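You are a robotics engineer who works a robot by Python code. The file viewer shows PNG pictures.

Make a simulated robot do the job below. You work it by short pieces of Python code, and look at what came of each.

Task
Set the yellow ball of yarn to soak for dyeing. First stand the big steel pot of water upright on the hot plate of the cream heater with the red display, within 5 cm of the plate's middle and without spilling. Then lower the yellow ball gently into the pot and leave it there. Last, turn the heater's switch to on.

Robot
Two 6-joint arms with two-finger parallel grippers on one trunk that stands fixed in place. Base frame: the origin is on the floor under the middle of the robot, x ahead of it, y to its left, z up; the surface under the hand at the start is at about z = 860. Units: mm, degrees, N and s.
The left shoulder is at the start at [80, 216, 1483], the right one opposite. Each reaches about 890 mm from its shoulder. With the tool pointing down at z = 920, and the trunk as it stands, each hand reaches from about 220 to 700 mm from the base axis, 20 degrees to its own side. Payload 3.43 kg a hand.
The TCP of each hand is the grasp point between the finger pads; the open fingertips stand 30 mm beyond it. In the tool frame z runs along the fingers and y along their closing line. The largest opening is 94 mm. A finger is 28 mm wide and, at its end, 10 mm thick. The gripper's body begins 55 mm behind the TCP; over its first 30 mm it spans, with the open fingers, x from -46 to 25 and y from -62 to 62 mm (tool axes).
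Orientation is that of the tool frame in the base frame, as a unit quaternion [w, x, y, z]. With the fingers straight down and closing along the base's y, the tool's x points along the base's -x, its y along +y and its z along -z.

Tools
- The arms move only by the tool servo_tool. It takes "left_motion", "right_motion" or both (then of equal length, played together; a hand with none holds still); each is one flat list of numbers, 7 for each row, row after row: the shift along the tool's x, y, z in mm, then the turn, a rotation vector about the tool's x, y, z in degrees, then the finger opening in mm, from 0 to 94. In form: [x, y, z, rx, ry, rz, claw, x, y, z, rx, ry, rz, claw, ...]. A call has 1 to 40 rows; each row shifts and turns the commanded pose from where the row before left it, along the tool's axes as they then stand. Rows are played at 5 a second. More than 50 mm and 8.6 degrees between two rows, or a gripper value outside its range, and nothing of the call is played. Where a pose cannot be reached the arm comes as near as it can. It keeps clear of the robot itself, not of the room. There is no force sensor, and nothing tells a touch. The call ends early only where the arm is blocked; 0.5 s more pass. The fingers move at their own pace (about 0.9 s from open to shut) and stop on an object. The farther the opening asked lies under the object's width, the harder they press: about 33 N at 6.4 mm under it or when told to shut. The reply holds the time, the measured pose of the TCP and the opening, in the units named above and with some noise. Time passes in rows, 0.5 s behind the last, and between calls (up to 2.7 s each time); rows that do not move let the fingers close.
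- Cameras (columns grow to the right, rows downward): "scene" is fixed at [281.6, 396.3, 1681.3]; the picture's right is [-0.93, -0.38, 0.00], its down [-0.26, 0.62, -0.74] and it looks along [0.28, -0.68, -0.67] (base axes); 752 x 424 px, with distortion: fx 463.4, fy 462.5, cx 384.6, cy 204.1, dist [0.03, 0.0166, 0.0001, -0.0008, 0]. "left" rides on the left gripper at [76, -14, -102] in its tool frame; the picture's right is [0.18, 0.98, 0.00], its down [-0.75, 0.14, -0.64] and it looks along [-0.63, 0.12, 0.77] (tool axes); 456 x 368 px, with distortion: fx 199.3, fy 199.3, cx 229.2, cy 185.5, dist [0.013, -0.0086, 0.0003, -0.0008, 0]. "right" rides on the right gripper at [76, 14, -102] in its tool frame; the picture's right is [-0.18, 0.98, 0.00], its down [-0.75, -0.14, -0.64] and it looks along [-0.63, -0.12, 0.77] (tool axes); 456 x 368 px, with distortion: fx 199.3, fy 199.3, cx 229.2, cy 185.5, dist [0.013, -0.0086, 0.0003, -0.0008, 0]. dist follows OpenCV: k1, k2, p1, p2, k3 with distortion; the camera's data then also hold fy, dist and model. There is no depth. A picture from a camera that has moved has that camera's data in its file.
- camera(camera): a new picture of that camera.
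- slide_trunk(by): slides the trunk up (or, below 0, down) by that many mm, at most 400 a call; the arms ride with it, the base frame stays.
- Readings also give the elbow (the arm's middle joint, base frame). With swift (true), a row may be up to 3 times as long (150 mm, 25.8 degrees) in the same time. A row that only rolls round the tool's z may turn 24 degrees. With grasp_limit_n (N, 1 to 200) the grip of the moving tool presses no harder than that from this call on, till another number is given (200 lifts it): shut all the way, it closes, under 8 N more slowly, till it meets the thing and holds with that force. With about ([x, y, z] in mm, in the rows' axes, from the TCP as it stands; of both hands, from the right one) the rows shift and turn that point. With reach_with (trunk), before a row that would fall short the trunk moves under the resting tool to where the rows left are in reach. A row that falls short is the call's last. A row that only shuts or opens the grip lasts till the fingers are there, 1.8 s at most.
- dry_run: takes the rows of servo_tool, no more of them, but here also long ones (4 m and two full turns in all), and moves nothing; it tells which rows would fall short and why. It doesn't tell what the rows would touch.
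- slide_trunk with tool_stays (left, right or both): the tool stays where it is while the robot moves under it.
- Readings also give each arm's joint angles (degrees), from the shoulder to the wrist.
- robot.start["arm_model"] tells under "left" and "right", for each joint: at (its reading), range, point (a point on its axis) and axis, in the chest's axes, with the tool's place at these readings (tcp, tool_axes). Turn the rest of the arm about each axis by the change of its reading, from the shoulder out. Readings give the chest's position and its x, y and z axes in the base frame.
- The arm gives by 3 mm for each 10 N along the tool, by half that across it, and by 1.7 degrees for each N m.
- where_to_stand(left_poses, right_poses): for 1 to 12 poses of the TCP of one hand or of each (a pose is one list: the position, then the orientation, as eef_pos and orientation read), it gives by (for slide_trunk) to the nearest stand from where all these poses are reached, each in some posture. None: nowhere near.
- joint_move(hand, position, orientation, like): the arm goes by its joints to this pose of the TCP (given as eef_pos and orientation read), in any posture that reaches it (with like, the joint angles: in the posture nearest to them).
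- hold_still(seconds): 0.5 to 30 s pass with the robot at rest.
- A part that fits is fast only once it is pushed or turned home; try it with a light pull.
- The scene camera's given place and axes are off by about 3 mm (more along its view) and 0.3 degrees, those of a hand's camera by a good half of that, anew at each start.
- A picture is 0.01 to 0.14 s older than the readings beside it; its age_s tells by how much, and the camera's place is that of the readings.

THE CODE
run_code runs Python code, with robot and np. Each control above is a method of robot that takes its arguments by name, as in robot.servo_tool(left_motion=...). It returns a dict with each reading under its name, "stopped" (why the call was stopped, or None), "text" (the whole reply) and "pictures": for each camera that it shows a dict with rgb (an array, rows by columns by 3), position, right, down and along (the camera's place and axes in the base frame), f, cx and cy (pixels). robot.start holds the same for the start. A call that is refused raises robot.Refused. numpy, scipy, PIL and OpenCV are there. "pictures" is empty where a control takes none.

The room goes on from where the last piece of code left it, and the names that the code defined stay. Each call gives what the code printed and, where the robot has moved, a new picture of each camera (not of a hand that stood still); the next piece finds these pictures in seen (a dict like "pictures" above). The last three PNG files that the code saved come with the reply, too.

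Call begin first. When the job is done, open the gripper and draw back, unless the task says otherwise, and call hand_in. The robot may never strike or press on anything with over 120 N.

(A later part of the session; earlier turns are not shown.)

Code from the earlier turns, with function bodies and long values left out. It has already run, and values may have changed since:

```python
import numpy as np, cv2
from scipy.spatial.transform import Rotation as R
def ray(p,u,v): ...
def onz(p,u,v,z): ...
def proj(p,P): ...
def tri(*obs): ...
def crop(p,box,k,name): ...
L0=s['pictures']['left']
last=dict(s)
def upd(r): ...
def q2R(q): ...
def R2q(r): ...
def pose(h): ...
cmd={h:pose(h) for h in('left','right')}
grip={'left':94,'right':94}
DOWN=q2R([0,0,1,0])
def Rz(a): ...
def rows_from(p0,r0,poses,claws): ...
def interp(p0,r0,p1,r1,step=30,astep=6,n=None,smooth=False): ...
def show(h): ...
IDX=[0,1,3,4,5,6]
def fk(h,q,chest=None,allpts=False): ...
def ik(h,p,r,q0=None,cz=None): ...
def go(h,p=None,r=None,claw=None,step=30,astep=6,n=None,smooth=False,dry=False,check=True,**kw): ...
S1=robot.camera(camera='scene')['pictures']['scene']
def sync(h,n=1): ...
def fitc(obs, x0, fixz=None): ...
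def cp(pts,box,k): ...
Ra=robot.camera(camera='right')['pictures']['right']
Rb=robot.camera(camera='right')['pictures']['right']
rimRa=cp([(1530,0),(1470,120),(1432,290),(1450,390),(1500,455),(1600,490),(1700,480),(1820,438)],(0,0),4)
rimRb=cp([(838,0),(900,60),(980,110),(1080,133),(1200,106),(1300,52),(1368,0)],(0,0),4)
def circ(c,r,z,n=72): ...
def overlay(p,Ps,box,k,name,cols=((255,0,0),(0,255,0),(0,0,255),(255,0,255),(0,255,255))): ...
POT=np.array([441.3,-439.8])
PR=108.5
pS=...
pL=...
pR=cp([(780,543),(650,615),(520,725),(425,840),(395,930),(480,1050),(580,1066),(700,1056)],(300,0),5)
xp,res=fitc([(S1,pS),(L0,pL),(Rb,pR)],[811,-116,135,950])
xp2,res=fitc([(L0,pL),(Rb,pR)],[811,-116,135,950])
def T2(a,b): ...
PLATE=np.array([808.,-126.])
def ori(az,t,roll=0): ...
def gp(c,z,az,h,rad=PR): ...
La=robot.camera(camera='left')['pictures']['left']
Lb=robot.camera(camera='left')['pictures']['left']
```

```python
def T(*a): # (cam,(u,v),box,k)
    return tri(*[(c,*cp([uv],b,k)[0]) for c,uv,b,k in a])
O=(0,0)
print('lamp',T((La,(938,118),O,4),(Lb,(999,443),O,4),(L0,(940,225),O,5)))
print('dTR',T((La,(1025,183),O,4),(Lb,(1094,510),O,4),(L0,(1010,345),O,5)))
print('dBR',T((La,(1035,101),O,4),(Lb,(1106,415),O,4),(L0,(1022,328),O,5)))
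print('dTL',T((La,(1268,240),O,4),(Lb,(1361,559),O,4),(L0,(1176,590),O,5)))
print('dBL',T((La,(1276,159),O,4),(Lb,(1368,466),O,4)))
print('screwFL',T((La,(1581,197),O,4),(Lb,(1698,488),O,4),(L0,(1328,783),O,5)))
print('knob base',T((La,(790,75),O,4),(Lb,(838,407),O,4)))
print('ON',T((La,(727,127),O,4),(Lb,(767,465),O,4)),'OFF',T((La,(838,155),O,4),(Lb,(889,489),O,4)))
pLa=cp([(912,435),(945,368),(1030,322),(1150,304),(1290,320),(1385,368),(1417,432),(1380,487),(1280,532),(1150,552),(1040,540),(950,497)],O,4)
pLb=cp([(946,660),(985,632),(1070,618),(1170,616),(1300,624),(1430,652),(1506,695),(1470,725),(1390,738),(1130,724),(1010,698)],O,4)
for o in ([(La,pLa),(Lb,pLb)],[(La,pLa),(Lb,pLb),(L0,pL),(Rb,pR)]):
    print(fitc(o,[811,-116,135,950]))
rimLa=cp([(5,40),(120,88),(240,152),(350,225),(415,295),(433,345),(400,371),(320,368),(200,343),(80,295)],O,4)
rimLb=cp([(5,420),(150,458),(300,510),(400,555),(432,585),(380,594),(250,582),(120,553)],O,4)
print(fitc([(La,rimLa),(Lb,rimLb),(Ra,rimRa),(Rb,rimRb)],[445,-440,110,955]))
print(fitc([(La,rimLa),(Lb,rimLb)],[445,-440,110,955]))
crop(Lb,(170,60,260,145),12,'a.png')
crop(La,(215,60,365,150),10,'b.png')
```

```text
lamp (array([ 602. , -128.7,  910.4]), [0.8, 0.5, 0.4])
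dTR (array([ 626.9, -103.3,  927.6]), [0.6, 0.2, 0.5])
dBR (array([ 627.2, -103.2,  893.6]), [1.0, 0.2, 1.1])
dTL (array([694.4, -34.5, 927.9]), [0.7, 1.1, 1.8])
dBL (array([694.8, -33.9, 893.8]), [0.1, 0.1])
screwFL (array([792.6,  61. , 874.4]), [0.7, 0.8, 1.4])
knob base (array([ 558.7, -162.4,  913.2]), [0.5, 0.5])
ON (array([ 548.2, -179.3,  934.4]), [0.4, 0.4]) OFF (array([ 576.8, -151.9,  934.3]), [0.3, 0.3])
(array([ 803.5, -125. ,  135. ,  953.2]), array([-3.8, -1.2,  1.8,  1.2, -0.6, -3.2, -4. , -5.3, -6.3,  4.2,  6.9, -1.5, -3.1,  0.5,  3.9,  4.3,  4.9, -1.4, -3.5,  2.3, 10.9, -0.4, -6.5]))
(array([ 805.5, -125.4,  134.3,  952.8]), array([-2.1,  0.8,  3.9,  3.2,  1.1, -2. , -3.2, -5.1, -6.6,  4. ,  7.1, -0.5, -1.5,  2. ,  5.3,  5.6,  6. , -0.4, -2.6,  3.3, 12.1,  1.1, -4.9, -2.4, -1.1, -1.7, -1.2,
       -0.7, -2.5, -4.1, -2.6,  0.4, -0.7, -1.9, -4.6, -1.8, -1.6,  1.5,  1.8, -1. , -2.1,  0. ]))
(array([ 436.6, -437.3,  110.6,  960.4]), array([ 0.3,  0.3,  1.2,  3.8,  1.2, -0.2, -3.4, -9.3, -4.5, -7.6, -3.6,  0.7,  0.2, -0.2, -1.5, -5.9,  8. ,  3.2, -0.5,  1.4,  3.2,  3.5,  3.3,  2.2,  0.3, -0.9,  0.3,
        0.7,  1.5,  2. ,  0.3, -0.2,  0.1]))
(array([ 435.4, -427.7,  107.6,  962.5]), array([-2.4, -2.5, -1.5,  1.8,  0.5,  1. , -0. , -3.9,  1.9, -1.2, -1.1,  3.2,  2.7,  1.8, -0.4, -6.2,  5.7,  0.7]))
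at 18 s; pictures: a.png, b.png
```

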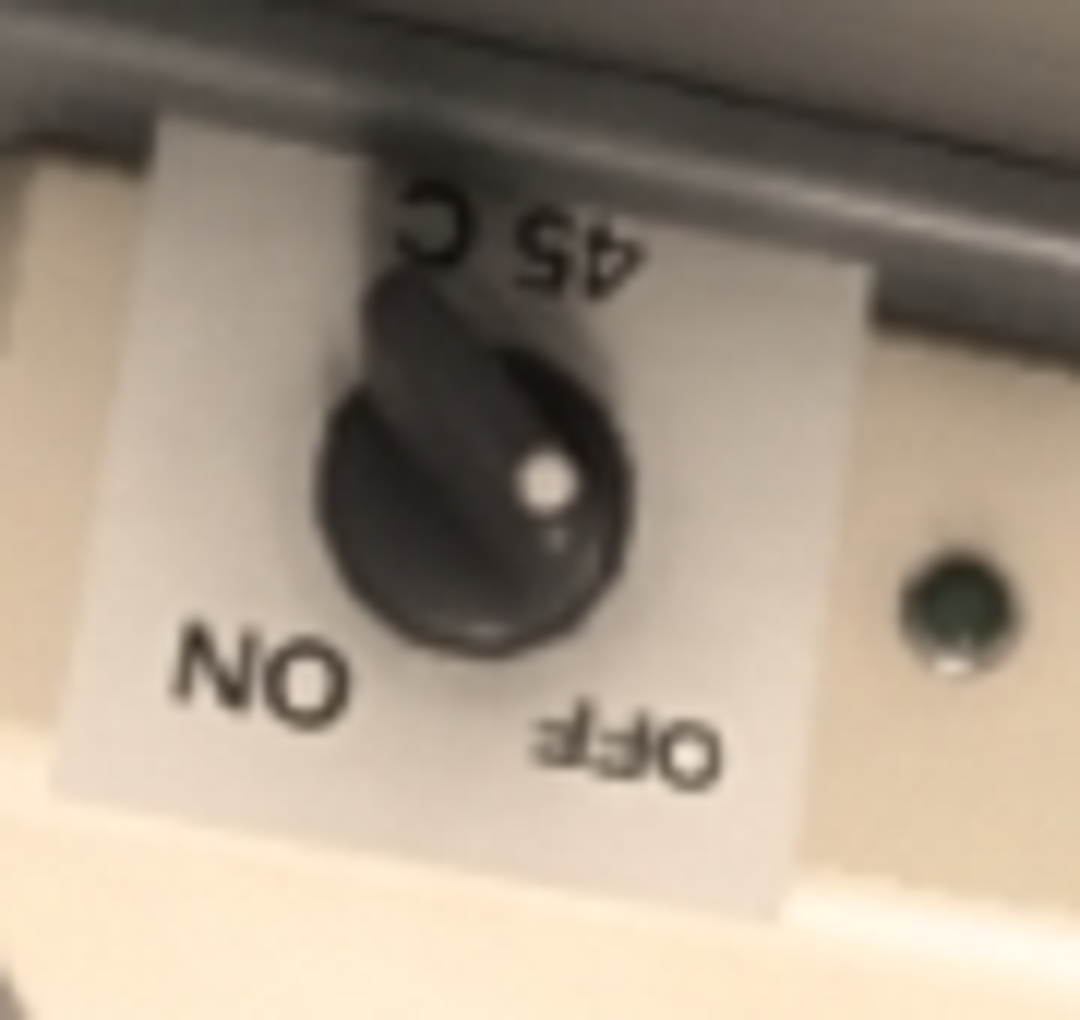

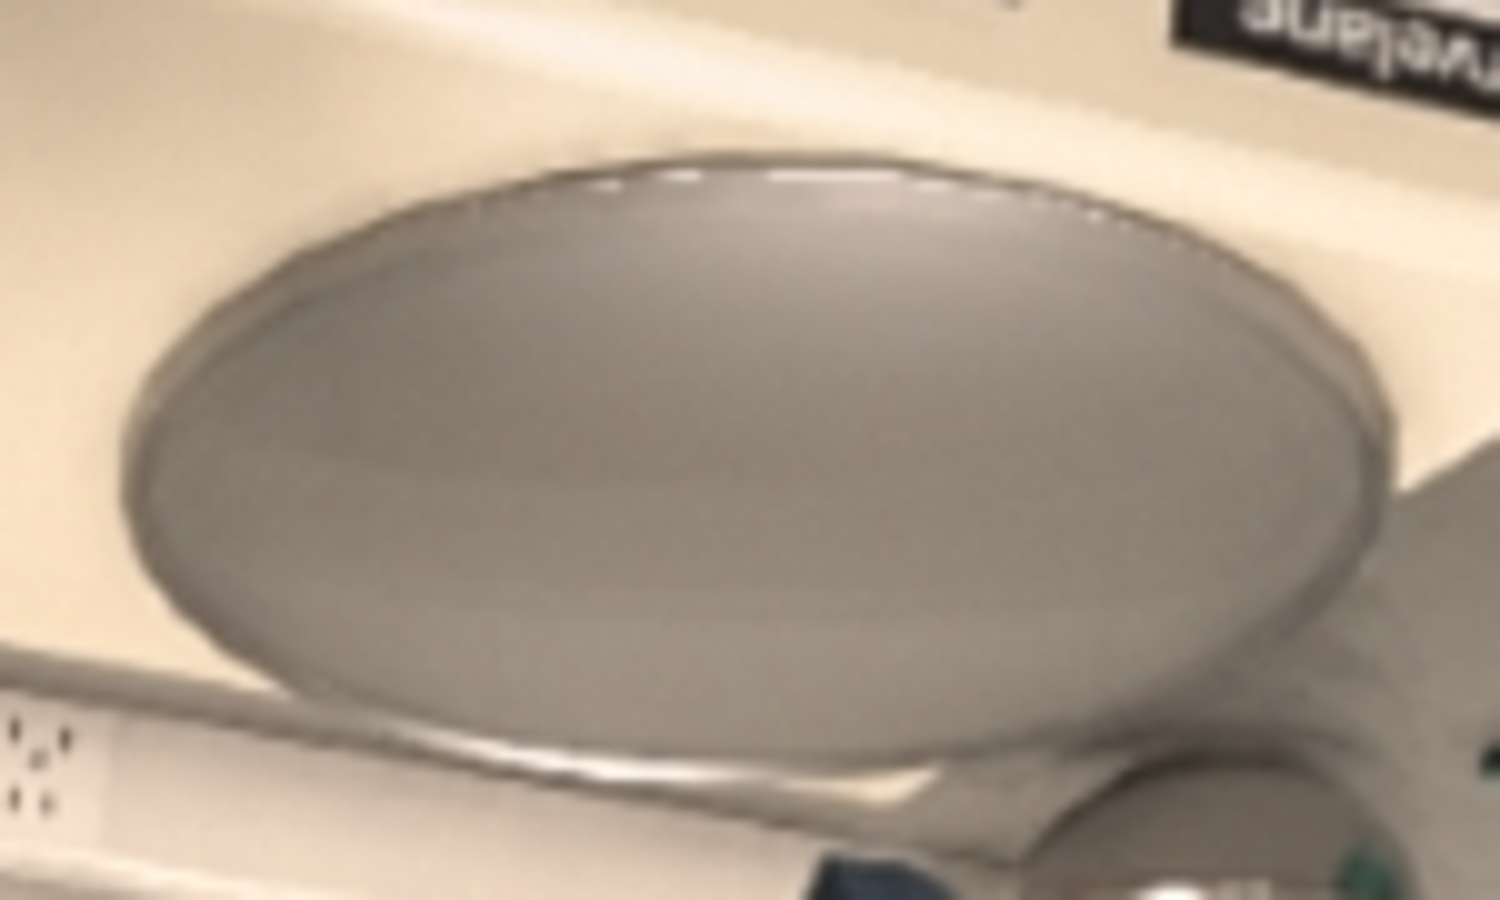

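```python
POT=np.array([438.,-438.]);PR=108.5;PZ=960.;PLATE=np.array([805.,-125.])
TILT=40;AZ0=-45
sync('right')
go('right',gp(POT,1090,AZ0,'right'),ori(AZ0,TILT),claw=50,step=30)
go('left',[490,-60,1100],ori(AZ0,TILT),claw=50)
r=upd(robot.slide_trunk(by=-95,tool_stays='both'));print(r['text'])
go('left',gp(POT,1090,AZ0,'left'),ori(AZ0,TILT),step=30)
show('right')
```

```text
right pos [ 360.2 -512.9 1092. ] cmd [ 361.3 -514.7 1090. ] rot err [-0.2  0.1 -0.1] w 50.0 J [47.4, -8.1, 0.0, 128.9, 1.4, -80.8, -2.0] elb [69.8, -205.1, 1117.5] chest z 1481.1
left pos [ 490.   -58.5 1099.7] cmd [ 490.  -60. 1100.] rot err [-0.3 -0.1 -0. ] w 50.2 J [-29.7, 5.6, 0.0, 115.3, 10.0, -81.7, -13.1] elb [141.8, 182.0, 1127.3] chest z 1481.1
time: 23.8
left_eef_pos: [490.2, -58.6, 1099.9]
left_orientation: [0.319, 0.358, 0.867, -0.133]
left_width: 50.2
left_joint angles: [-29.7, 14.1, 0.0, 124.0, 10.0, -98.6, -10.2]
left_elbow: [188.0, 155.2, 1045.9]
right_eef_pos: [360.0, -513.2, 1092.0]
right_orientation: [0.316, 0.36, 0.868, -0.134]
right_width: 50.0
right_joint angles: [47.4, 1.8, 0.0, 139.1, 1.4, -100.9, -1.6]
right_elbow: [115.9, -249.0, 1029.2]
trunk travel left (down, up): [-719.0, 121.0]
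chest position: [1.3, 0.2, 1387.3]
chest axes: [[1.0, 0.0, -0.0002], [0.0, 1.0, 0.0001], [0.0002, -0.0001, 1.0]]
left pos [ 513.5 -359.8 1091.3] cmd [ 514.7 -361.3 1090. ] rot err [-0.4 -0.1  0.1] w 50.2 J [-54.8, 45.1, 0.0, 67.9, -6.6, -73.1, 9.5] elb [245.8, -14.0, 1157.2] chest z 1387.3
right pos [ 360.5 -514.3 1091.6] cmd [ 361.3 -514.7 1090. ] rot err [-0.2  0.1 -0. ] w 50.0 J [47.4, 1.8, 0.0, 139.0, 1.4, -100.8, -1.7] elb [115.9, -249.0, 1029.2] chest z 1387.3
at 27 s; pictures: scene, right, left
```

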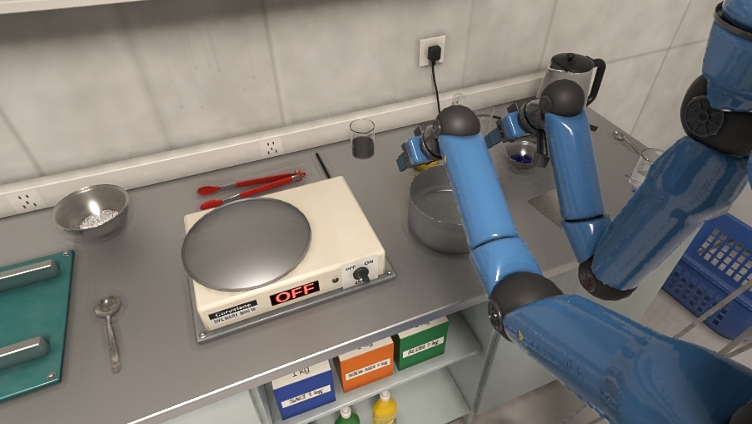

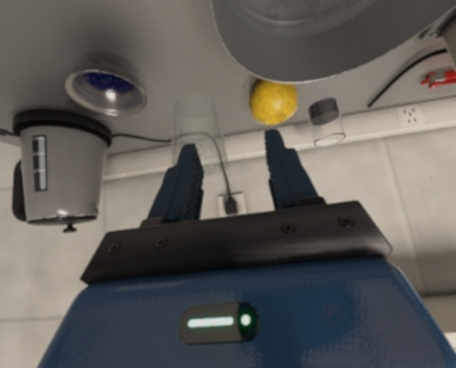

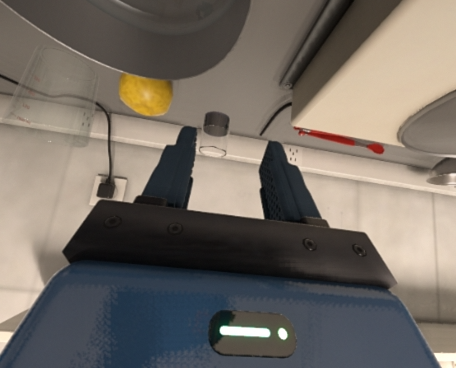

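```python
def play2(pl,pr,cl=None,cr=None,check=True,**kw):
    cl=grip['left'] if cl is None else cl; cr=grip['right'] if cr is None else cr
    for i in range(0,len(pl),40):
        a,b=pl[i:i+40],pr[i:i+40]
        ml=rows_from(*cmd['left'],a,[cl]*len(a)); mr=rows_from(*cmd['right'],b,[cr]*len(b))
        if check:
            d=robot.dry_run(left_motion=ml,right_motion=mr)
            if 'fall short' in d['text']: raise RuntimeError(d['text'])
        res=upd(robot.servo_tool(left_motion=ml,right_motion=mr,**kw))
        grip['left'],grip['right']=cl,cr
        if res['stopped'] or 'out of reach' in res['text'] or 'blocked' in res['text']:
            print(res['text']); sync('left');sync('right'); raise RuntimeError('stopped')
        cmd['left'],cmd['right']=a[-1],b[-1]
    show('left');show('right'); return res
def go2(pl,pr,rl=None,rr=None,n=5,smooth=True,**kw):
    rl=cmd['left'][1] if rl is None else rl; rr=cmd['right'][1] if rr is None else rr
    return play2(interp(*cmd['left'],np.array(pl,float),rl,n=n,smooth=smooth),interp(*cmd['right'],np.array(pr,float),rr,n=n,smooth=smooth),**kw)
def avgsync(hs=('left','right'),n=3):
    acc={h:[] for h in hs}
    for i in range(n):
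        upd(robot.hold_still(seconds=0.5))
        for h in hs: acc[h].append(pose(h))
    for h in hs:
        cmd[h]=(np.mean([a[0] for a in acc[h]],0),R.concatenate([a[1] for a in acc[h]]).mean())
Lc=seen['left'];Rc=seen['right']
avgsync()
go2(gp(POT,1012,AZ0,'left'),gp(POT,1012,AZ0,'right'),ori(AZ0,TILT),ori(AZ0,TILT),n=7)
Ld=robot.camera(camera='left')['pictures']['left'];Rd=robot.camera(camera='right')['pictures']['right']
overlay(Ld,[circ(POT,PR,PZ,180)],(0,0,456,230),4,'a.png');overlay(Rd,[circ(POT,PR,PZ,180)],(0,0,456,230),4,'b.png')
```

```text
left pos [ 514.4 -363.1 1011.6] cmd [ 514.7 -361.3 1012. ] rot err [0.3 0.  0. ] w 50.2 J [-54.8, 43.1, 0.0, 57.4, -7.3, -61.3, 11.1] elb [241.1, -10.0, 1148.6] chest z 1387.3
right pos [ 360.6 -514.  1012. ] cmd [ 361.3 -514.7 1012. ] rot err [-0.3 -0.  -0. ] w 50.0 J [47.2, -6.9, 0.0, 130.8, 1.2, -83.8, -1.9] elb [73.2, -212.5, 1023.1] chest z 1387.3
at 30 s; pictures: scene, right, left, a.png, b.png
```

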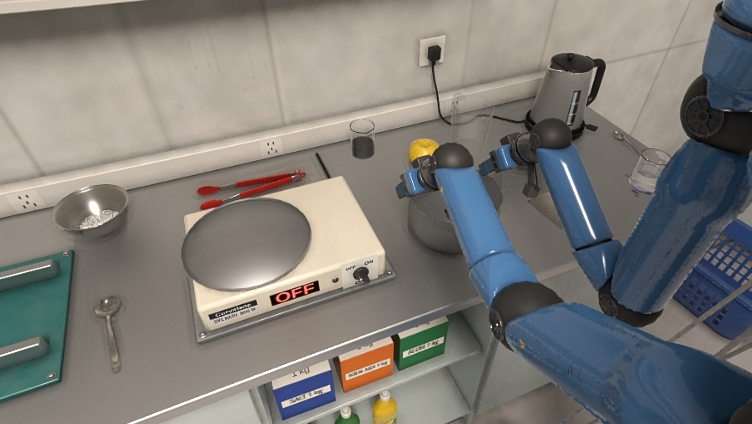

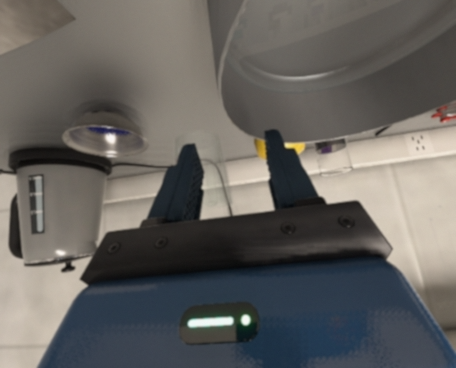

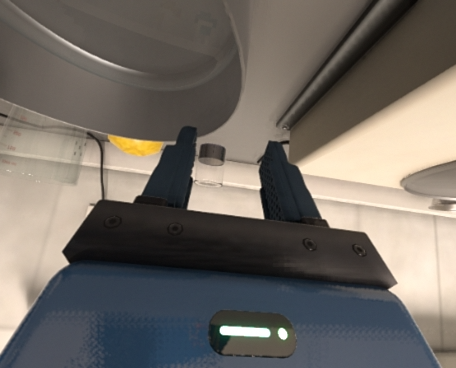

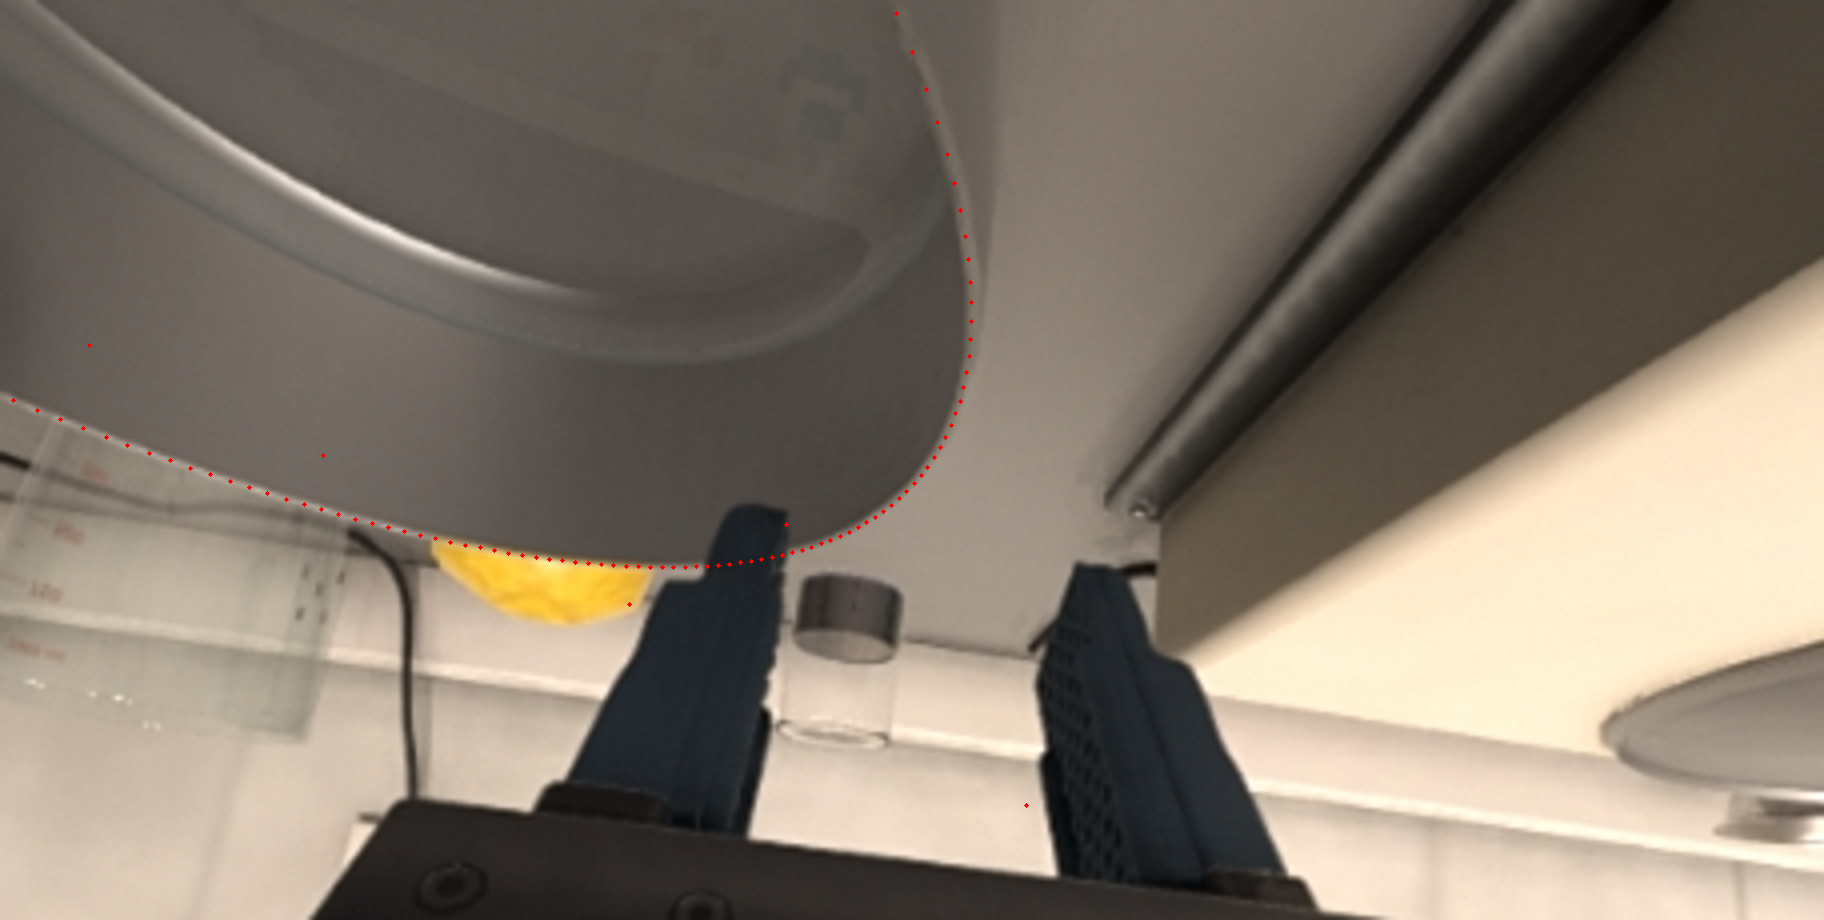

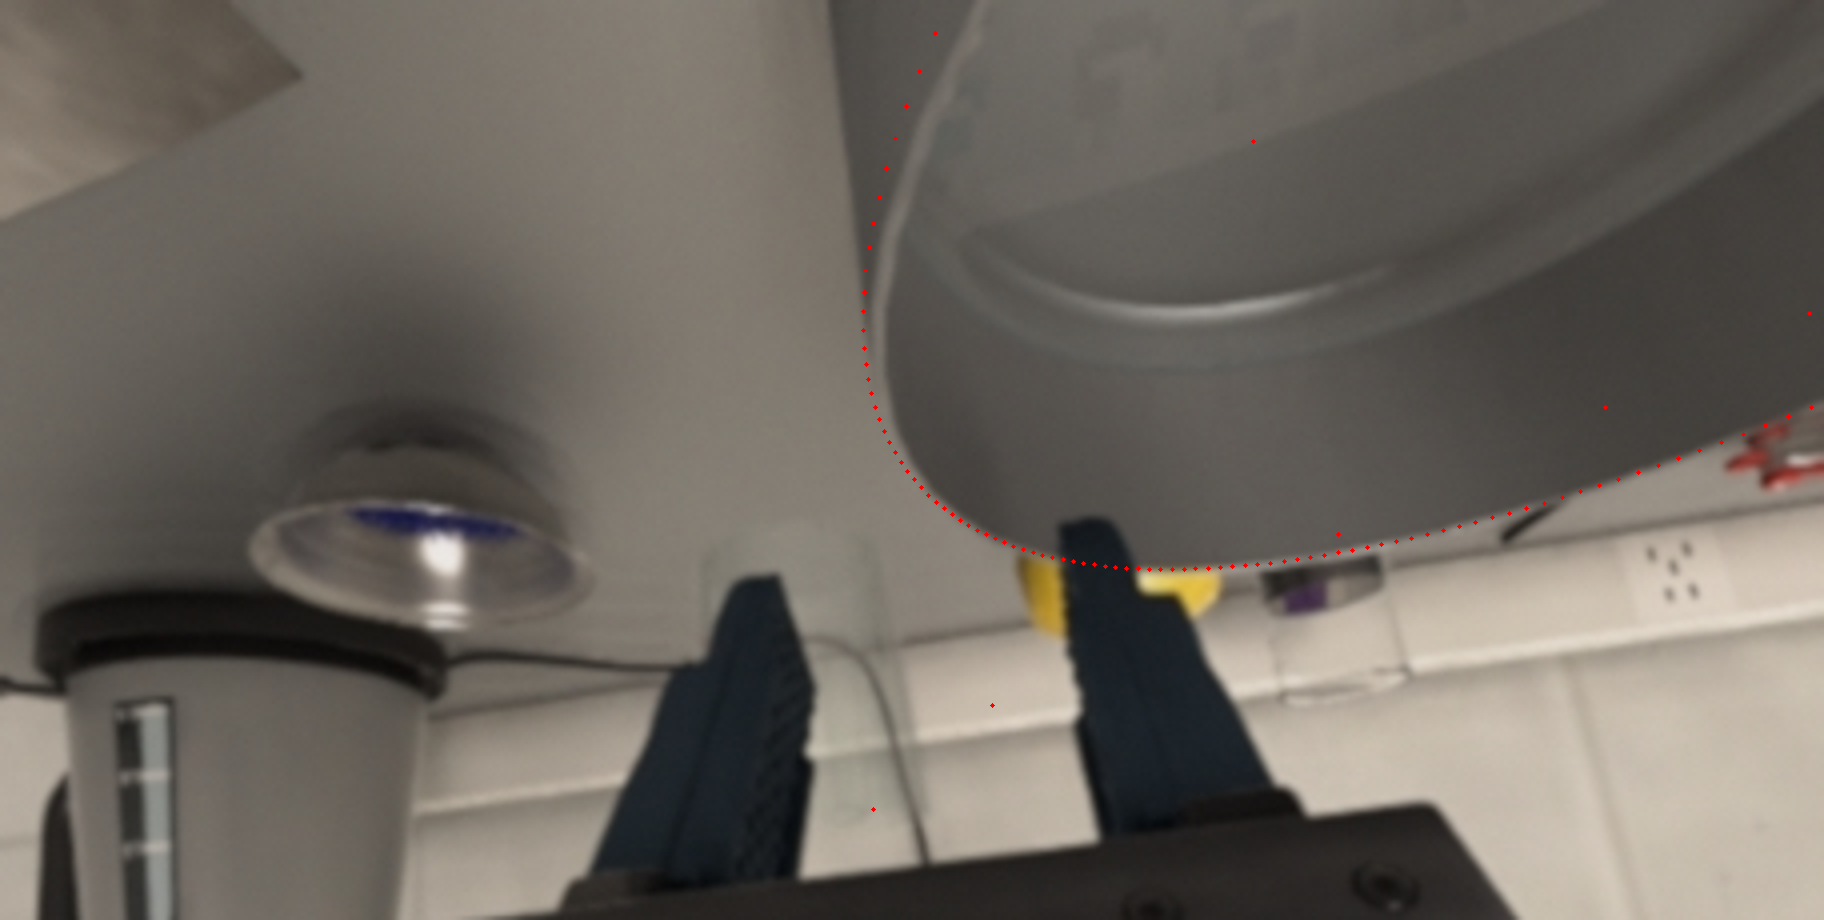

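```python
rimLd=cp([(903,20),(935,100),(962,200),(973,300),(962,400),(915,487),(830,541),(660,567),(450,543),(250,488),(10,399)],O,4)
rimRd=cp([(980,10),(938,100),(898,200),(878,310),(885,410),(930,490),(1010,546),(1190,569),(1400,541),(1600,485),(1815,404)],O,4)
print(fitc([(Ld,rimLd),(Rd,rimRd)],[445,-440,110,955]))
print(fitc([(Ld,rimLd),(Rd,rimRd),(Ra,rimRa),(Rb,rimRb),(La,rimLa)],[445,-440,110,955]))
def fingers(h,w=None):
    p,r=pose(h); w=last[h+'_width'] if w is None else w
    pts=[[x,sg*(w/2+d),30] for x in (-14,14) for sg in (-1,1) for d in (0,10)]
    return p+r.apply(pts)
overlay(Ld,[fingers('left')],(150,100,320,220),8,'a.png');overlay(Rd,[fingers('right')],(150,100,320,220),8,'b.png')
```

```text
(array([ 440. , -438.6,  108. ,  959.7]), array([ 0.9,  0.9,  0.7,  0.2, -0. ,  0. , -0.7, -1. ,  0.9,  0.6,  1.1, -0.9, -0.9, -0.4, -0.4,  0. , -0. ,  1.1, -0. ,  0. , -0.6, -1.4]))
(array([ 440. , -438.8,  108.9,  958.8]), array([-0.2, -0.1, -0.3, -0.7, -0.6, -0.2, -0.3,  0.2,  2.7,  2.6,  2.9, -2.2, -2.2, -1.6, -1.4, -0.8, -0.4,  1.3,  1.2,  1.9,  1.5,  0.6,  0.6,  1.6,  2.2,  1.8,  1.5,
        0.9, -0.2, -0.2, -1.2, -1.1, -0.4,  0.3, -0.9, -0.8,  0.2,  2.2,  1.4,  1.2,  3.1, -0.1, -1.3, -3.6, -7.8, -0.8, -2.5]))
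at 30 s; pictures: a.png, b.png
```

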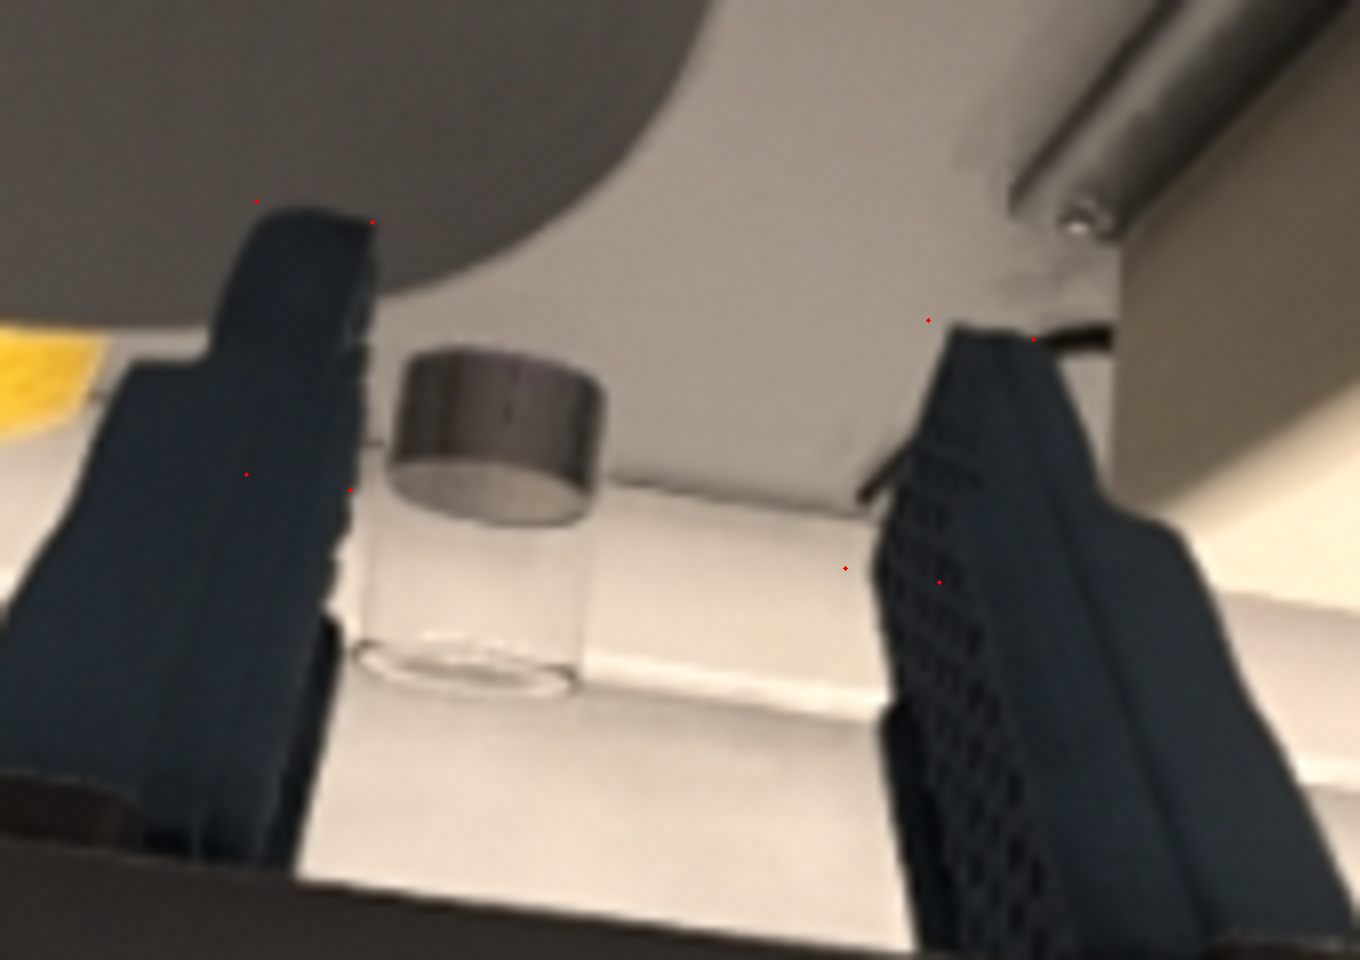

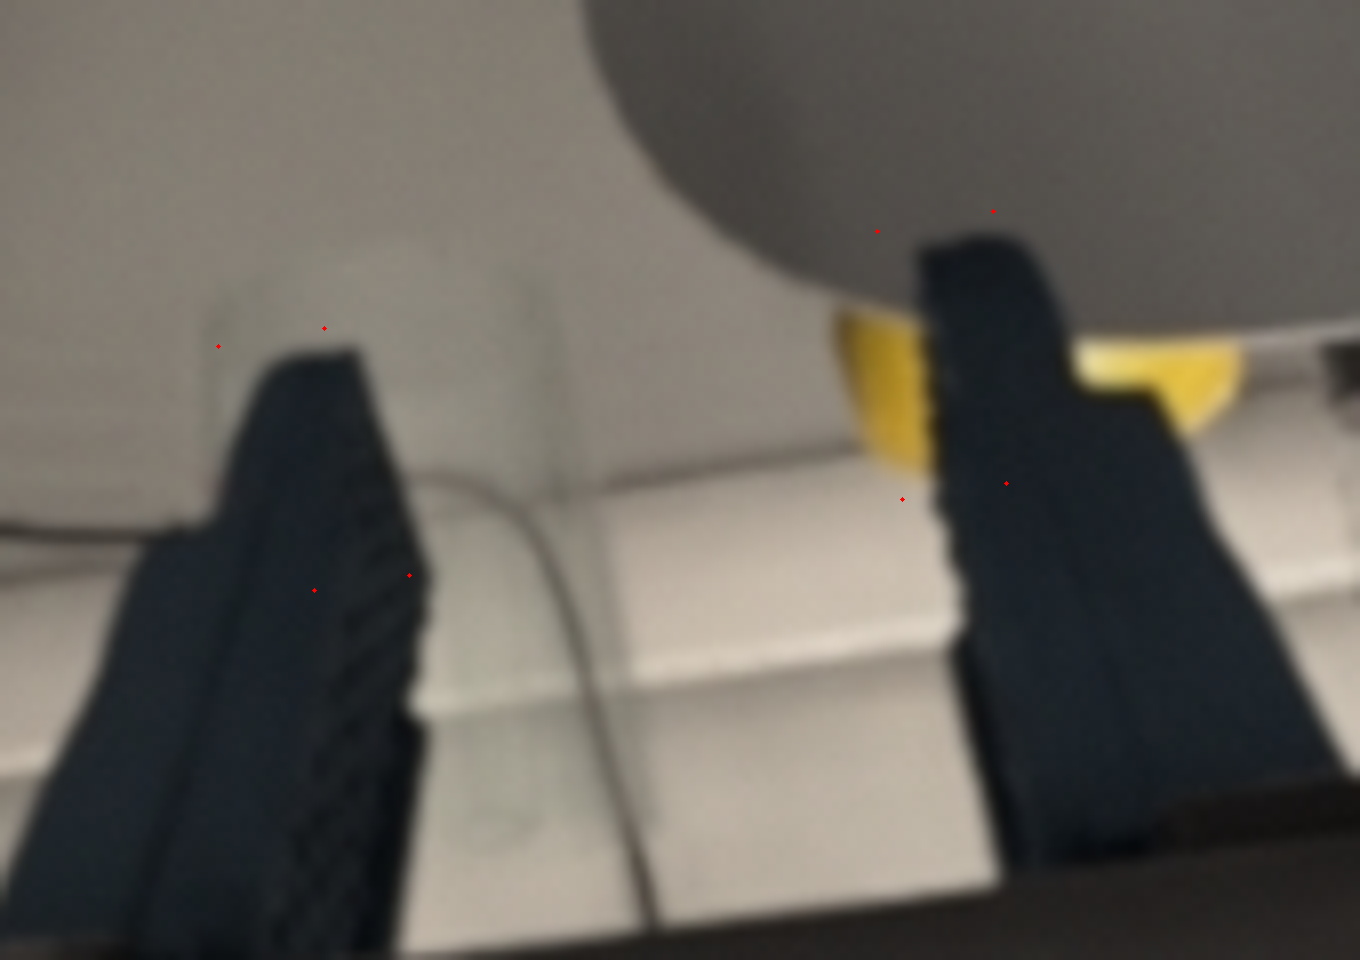

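```python
POT=np.array([438.3,-438.5]);GR=106.5;GZ=951
avgsync()
go2(gp(POT,GZ,AZ0,'left',GR),gp(POT,GZ,AZ0,'right',GR),ori(AZ0,TILT),ori(AZ0,TILT),n=9)
Le=robot.camera(camera='left')['pictures']['left'];Re=robot.camera(camera='right')['pictures']['right']
crop(Le,(80,0,380,230),5,'a.png');crop(Re,(80,0,380,230),5,'b.png')
```

```text
left pos [ 513.7 -361.7  950.2] cmd [ 513.6 -363.2  951. ] rot err [0.3 0.  0. ] w 50.2 J [-54.9, 43.3, 0.0, 46.0, -8.4, -50.2, 13.0] elb [238.4, -9.3, 1148.2] chest z 1387.3
right pos [ 365.8 -512.2  951.7] cmd [ 363.  -513.8  951. ] rot err [ 0.1 -0.4 -0.1] w 50.0 J [46.9, -10.4, 0.0, 122.3, 1.4, -71.7, -1.6] elb [59.1, -194.0, 1024.0] chest z 1387.3
at 33 s; pictures: scene, right, left, a.png, b.png
```

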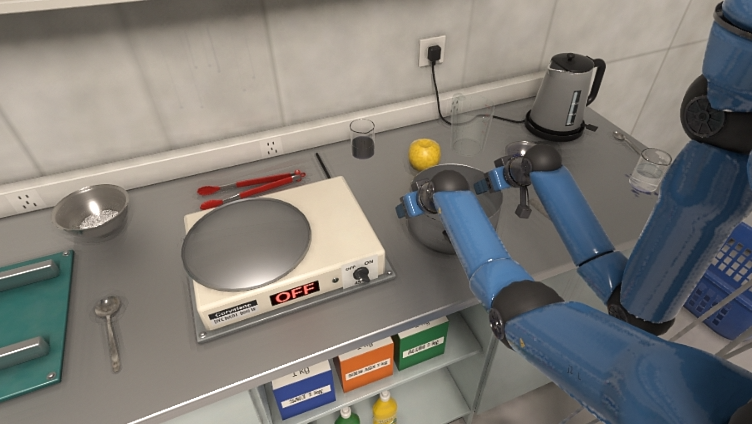

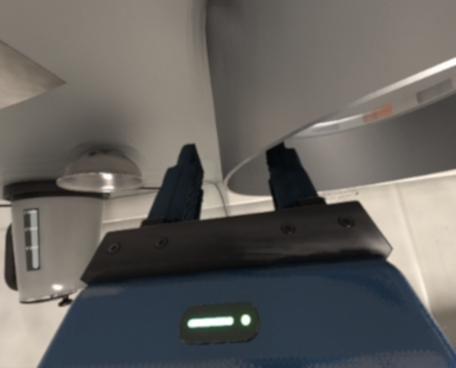

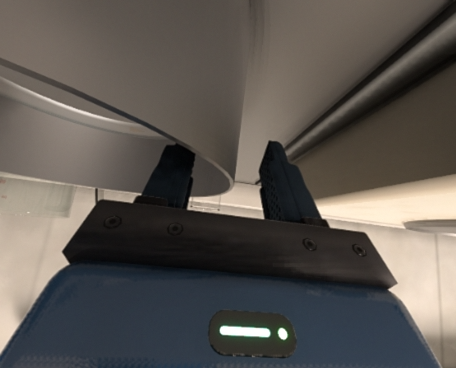

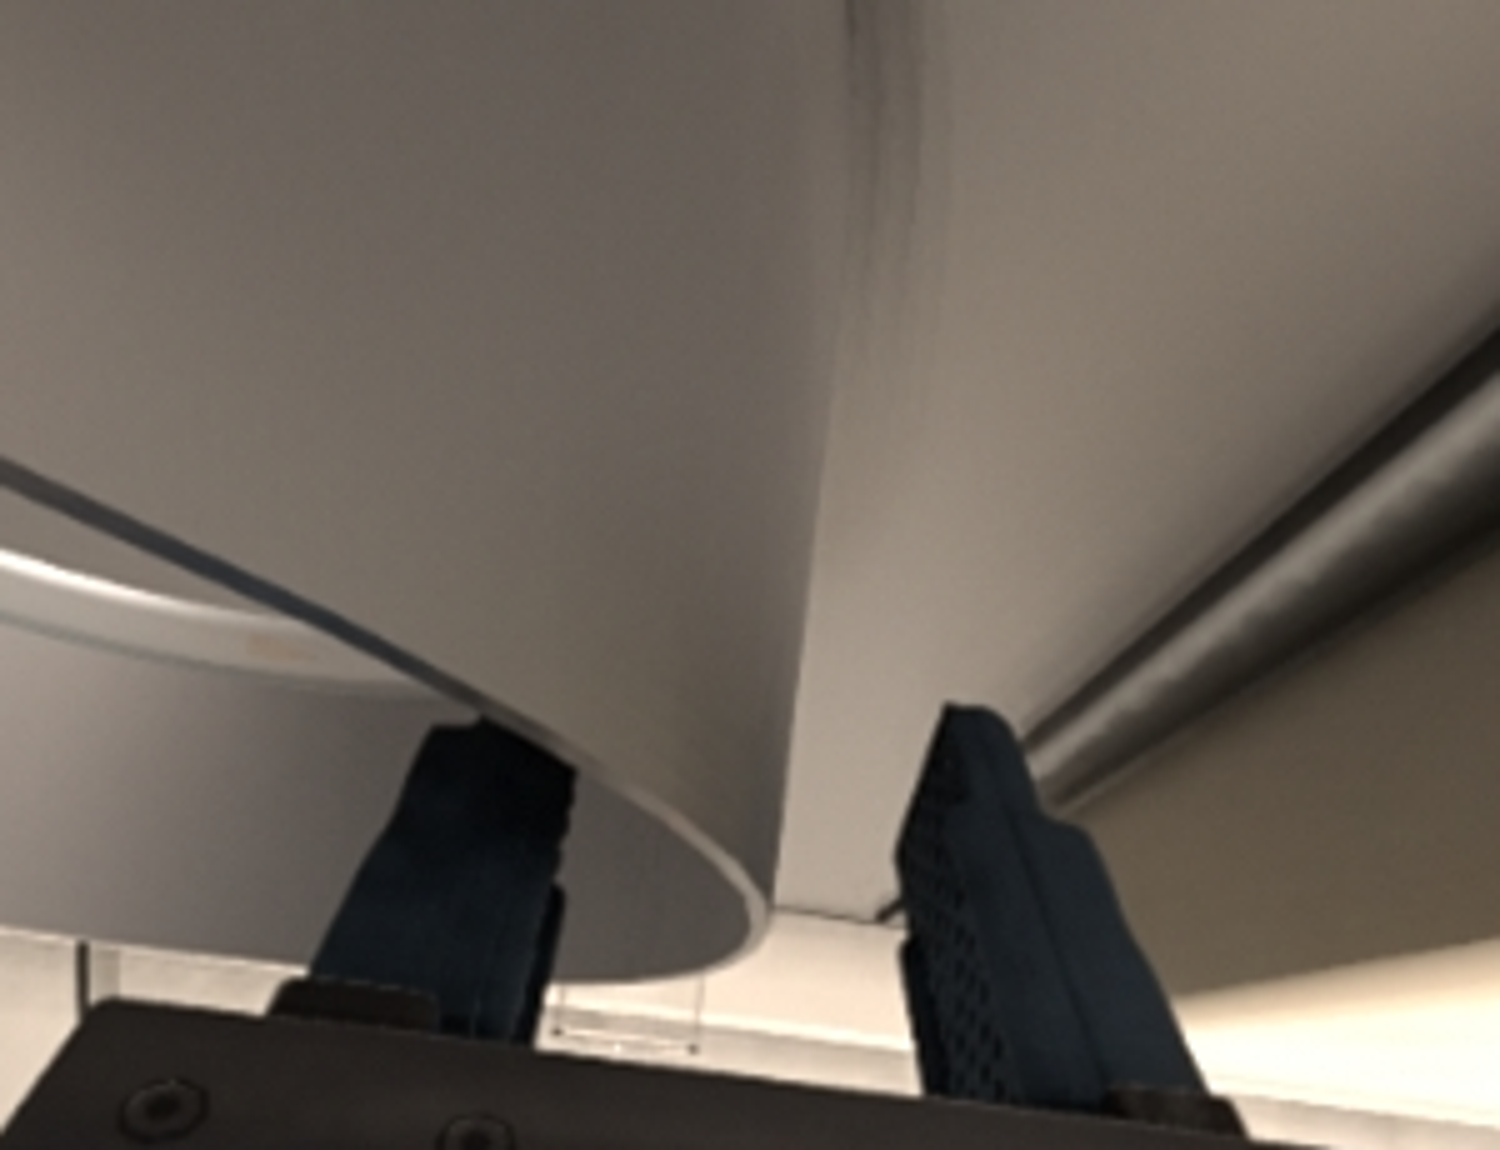

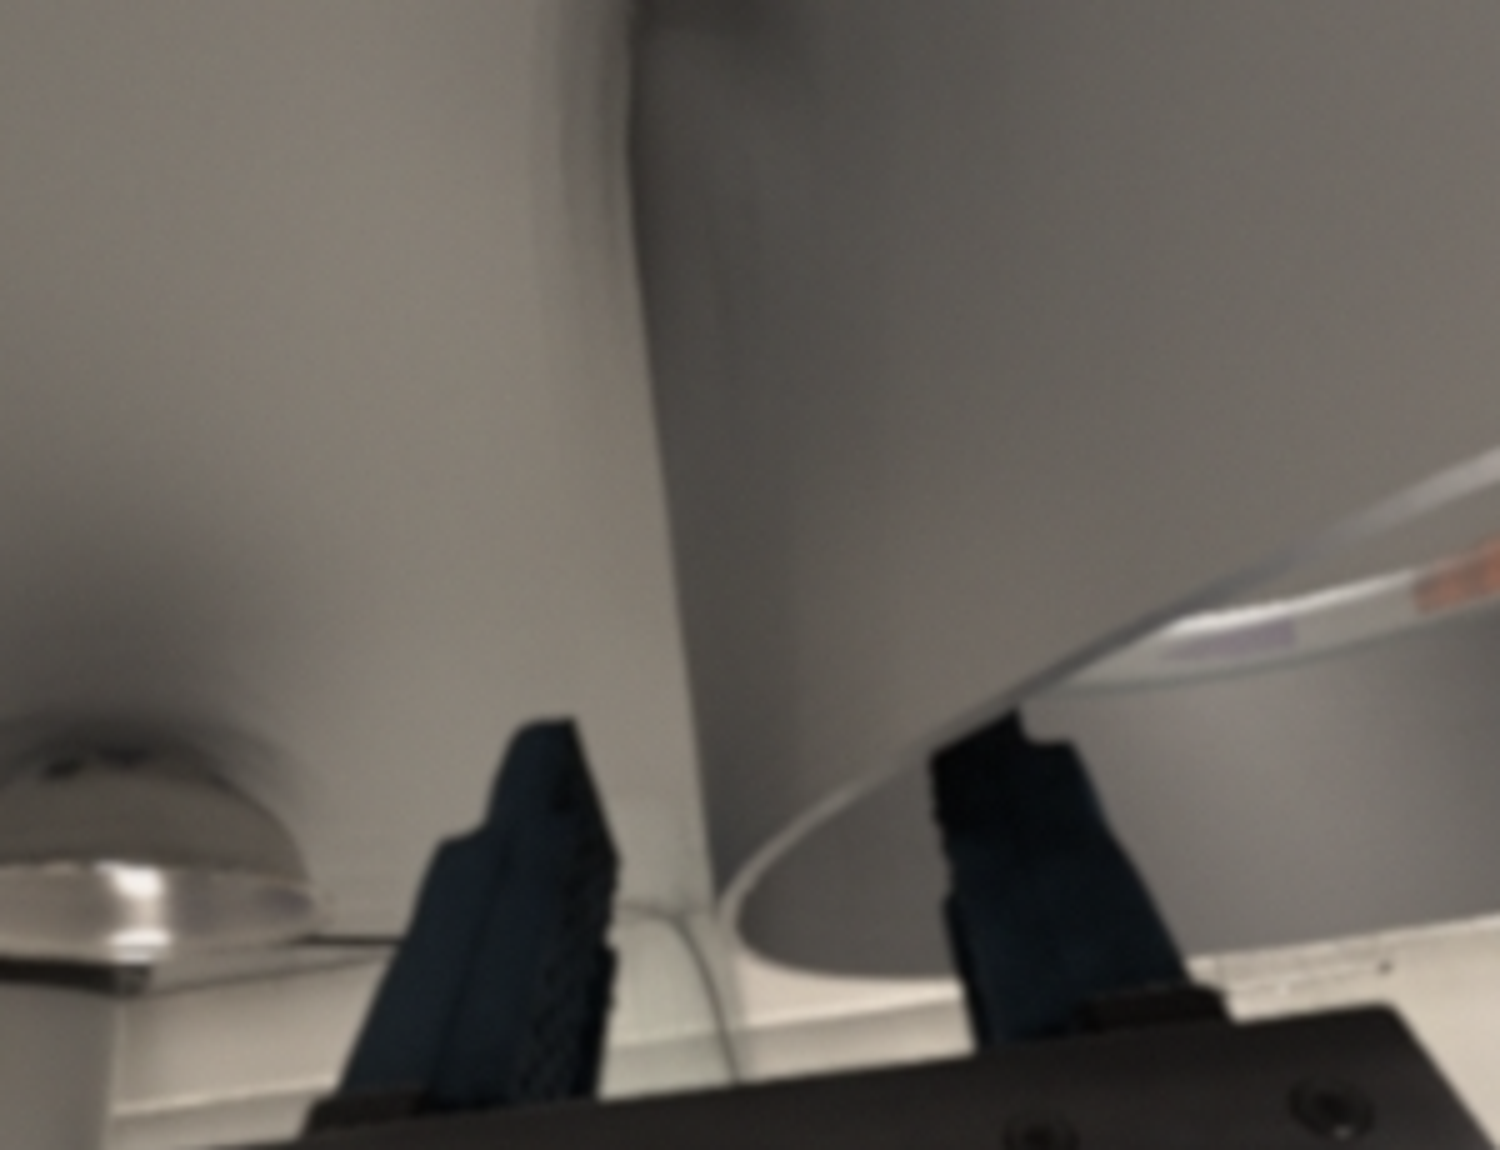

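```python
for i in range(3):
    upd(robot.hold_still(seconds=0.5)); print(last['left_eef_pos'],last['right_eef_pos'])
avgsync(); print(cmd['left'][0],cmd['right'][0])
go2(gp(POT,GZ,AZ0,'left',GR),gp(POT,GZ,AZ0,'right',GR),ori(AZ0,TILT),ori(AZ0,TILT),n=3)
go2(cmd['left'][0],cmd['right'][0],n=3,cl=18,cr=18)
Le=robot.camera(camera='left')['pictures']['left'];Re=robot.camera(camera='right')['pictures']['right']
crop(Le,(160,100,310,230),8,'a.png');crop(Re,(160,100,310,230),8,'b.png')
```

```text
[513.6, -361.6, 950.3] [365.6, -512.0, 951.8]
[513.6, -361.6, 950.2] [365.6, -512.1, 951.8]
[513.6, -361.6, 950.2] [365.7, -512.1, 951.8]
[ 513.6 -361.6  950.2] [ 365.7 -512.1  951.8]
left pos [ 514.5 -363.   950.2] cmd [ 513.6 -363.2  951. ] rot err [-0.2 -0.1 -0.5] w 50.2 J [-54.8, 43.2, 0.0, 46.1, -7.9, -49.6, 12.3] elb [237.1, -10.8, 1147.2] chest z 1387.3
right pos [ 362.2 -516.4  951.3] cmd [ 363.  -513.8  951. ] rot err [0.2 0.1 0.3] w 50.0 J [47.8, -10.2, 0.0, 122.2, 2.2, -72.4, -3.0] elb [62.7, -192.0, 1023.7] chest z 1387.3
left pos [ 514.9 -363.1  950. ] cmd [ 513.6 -363.2  951. ] rot err [-0.5  0.3 -0.5] w 18.4 J [-54.7, 43.3, 0.0, 45.8, -7.2, -49.6, 12.1] elb [240.3, -10.3, 1151.4] chest z 1387.3
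right pos [ 361.2 -514.6  951.8] cmd [ 363.  -513.8  951. ] rot err [0.2 0.1 0.3] w 17.9 J [47.8, -10.3, 0.0, 122.3, 2.1, -72.4, -2.9] elb [62.7, -192.0, 1023.7] chest z 1387.3
at 39 s; pictures: scene, right, left, a.png, b.png
```

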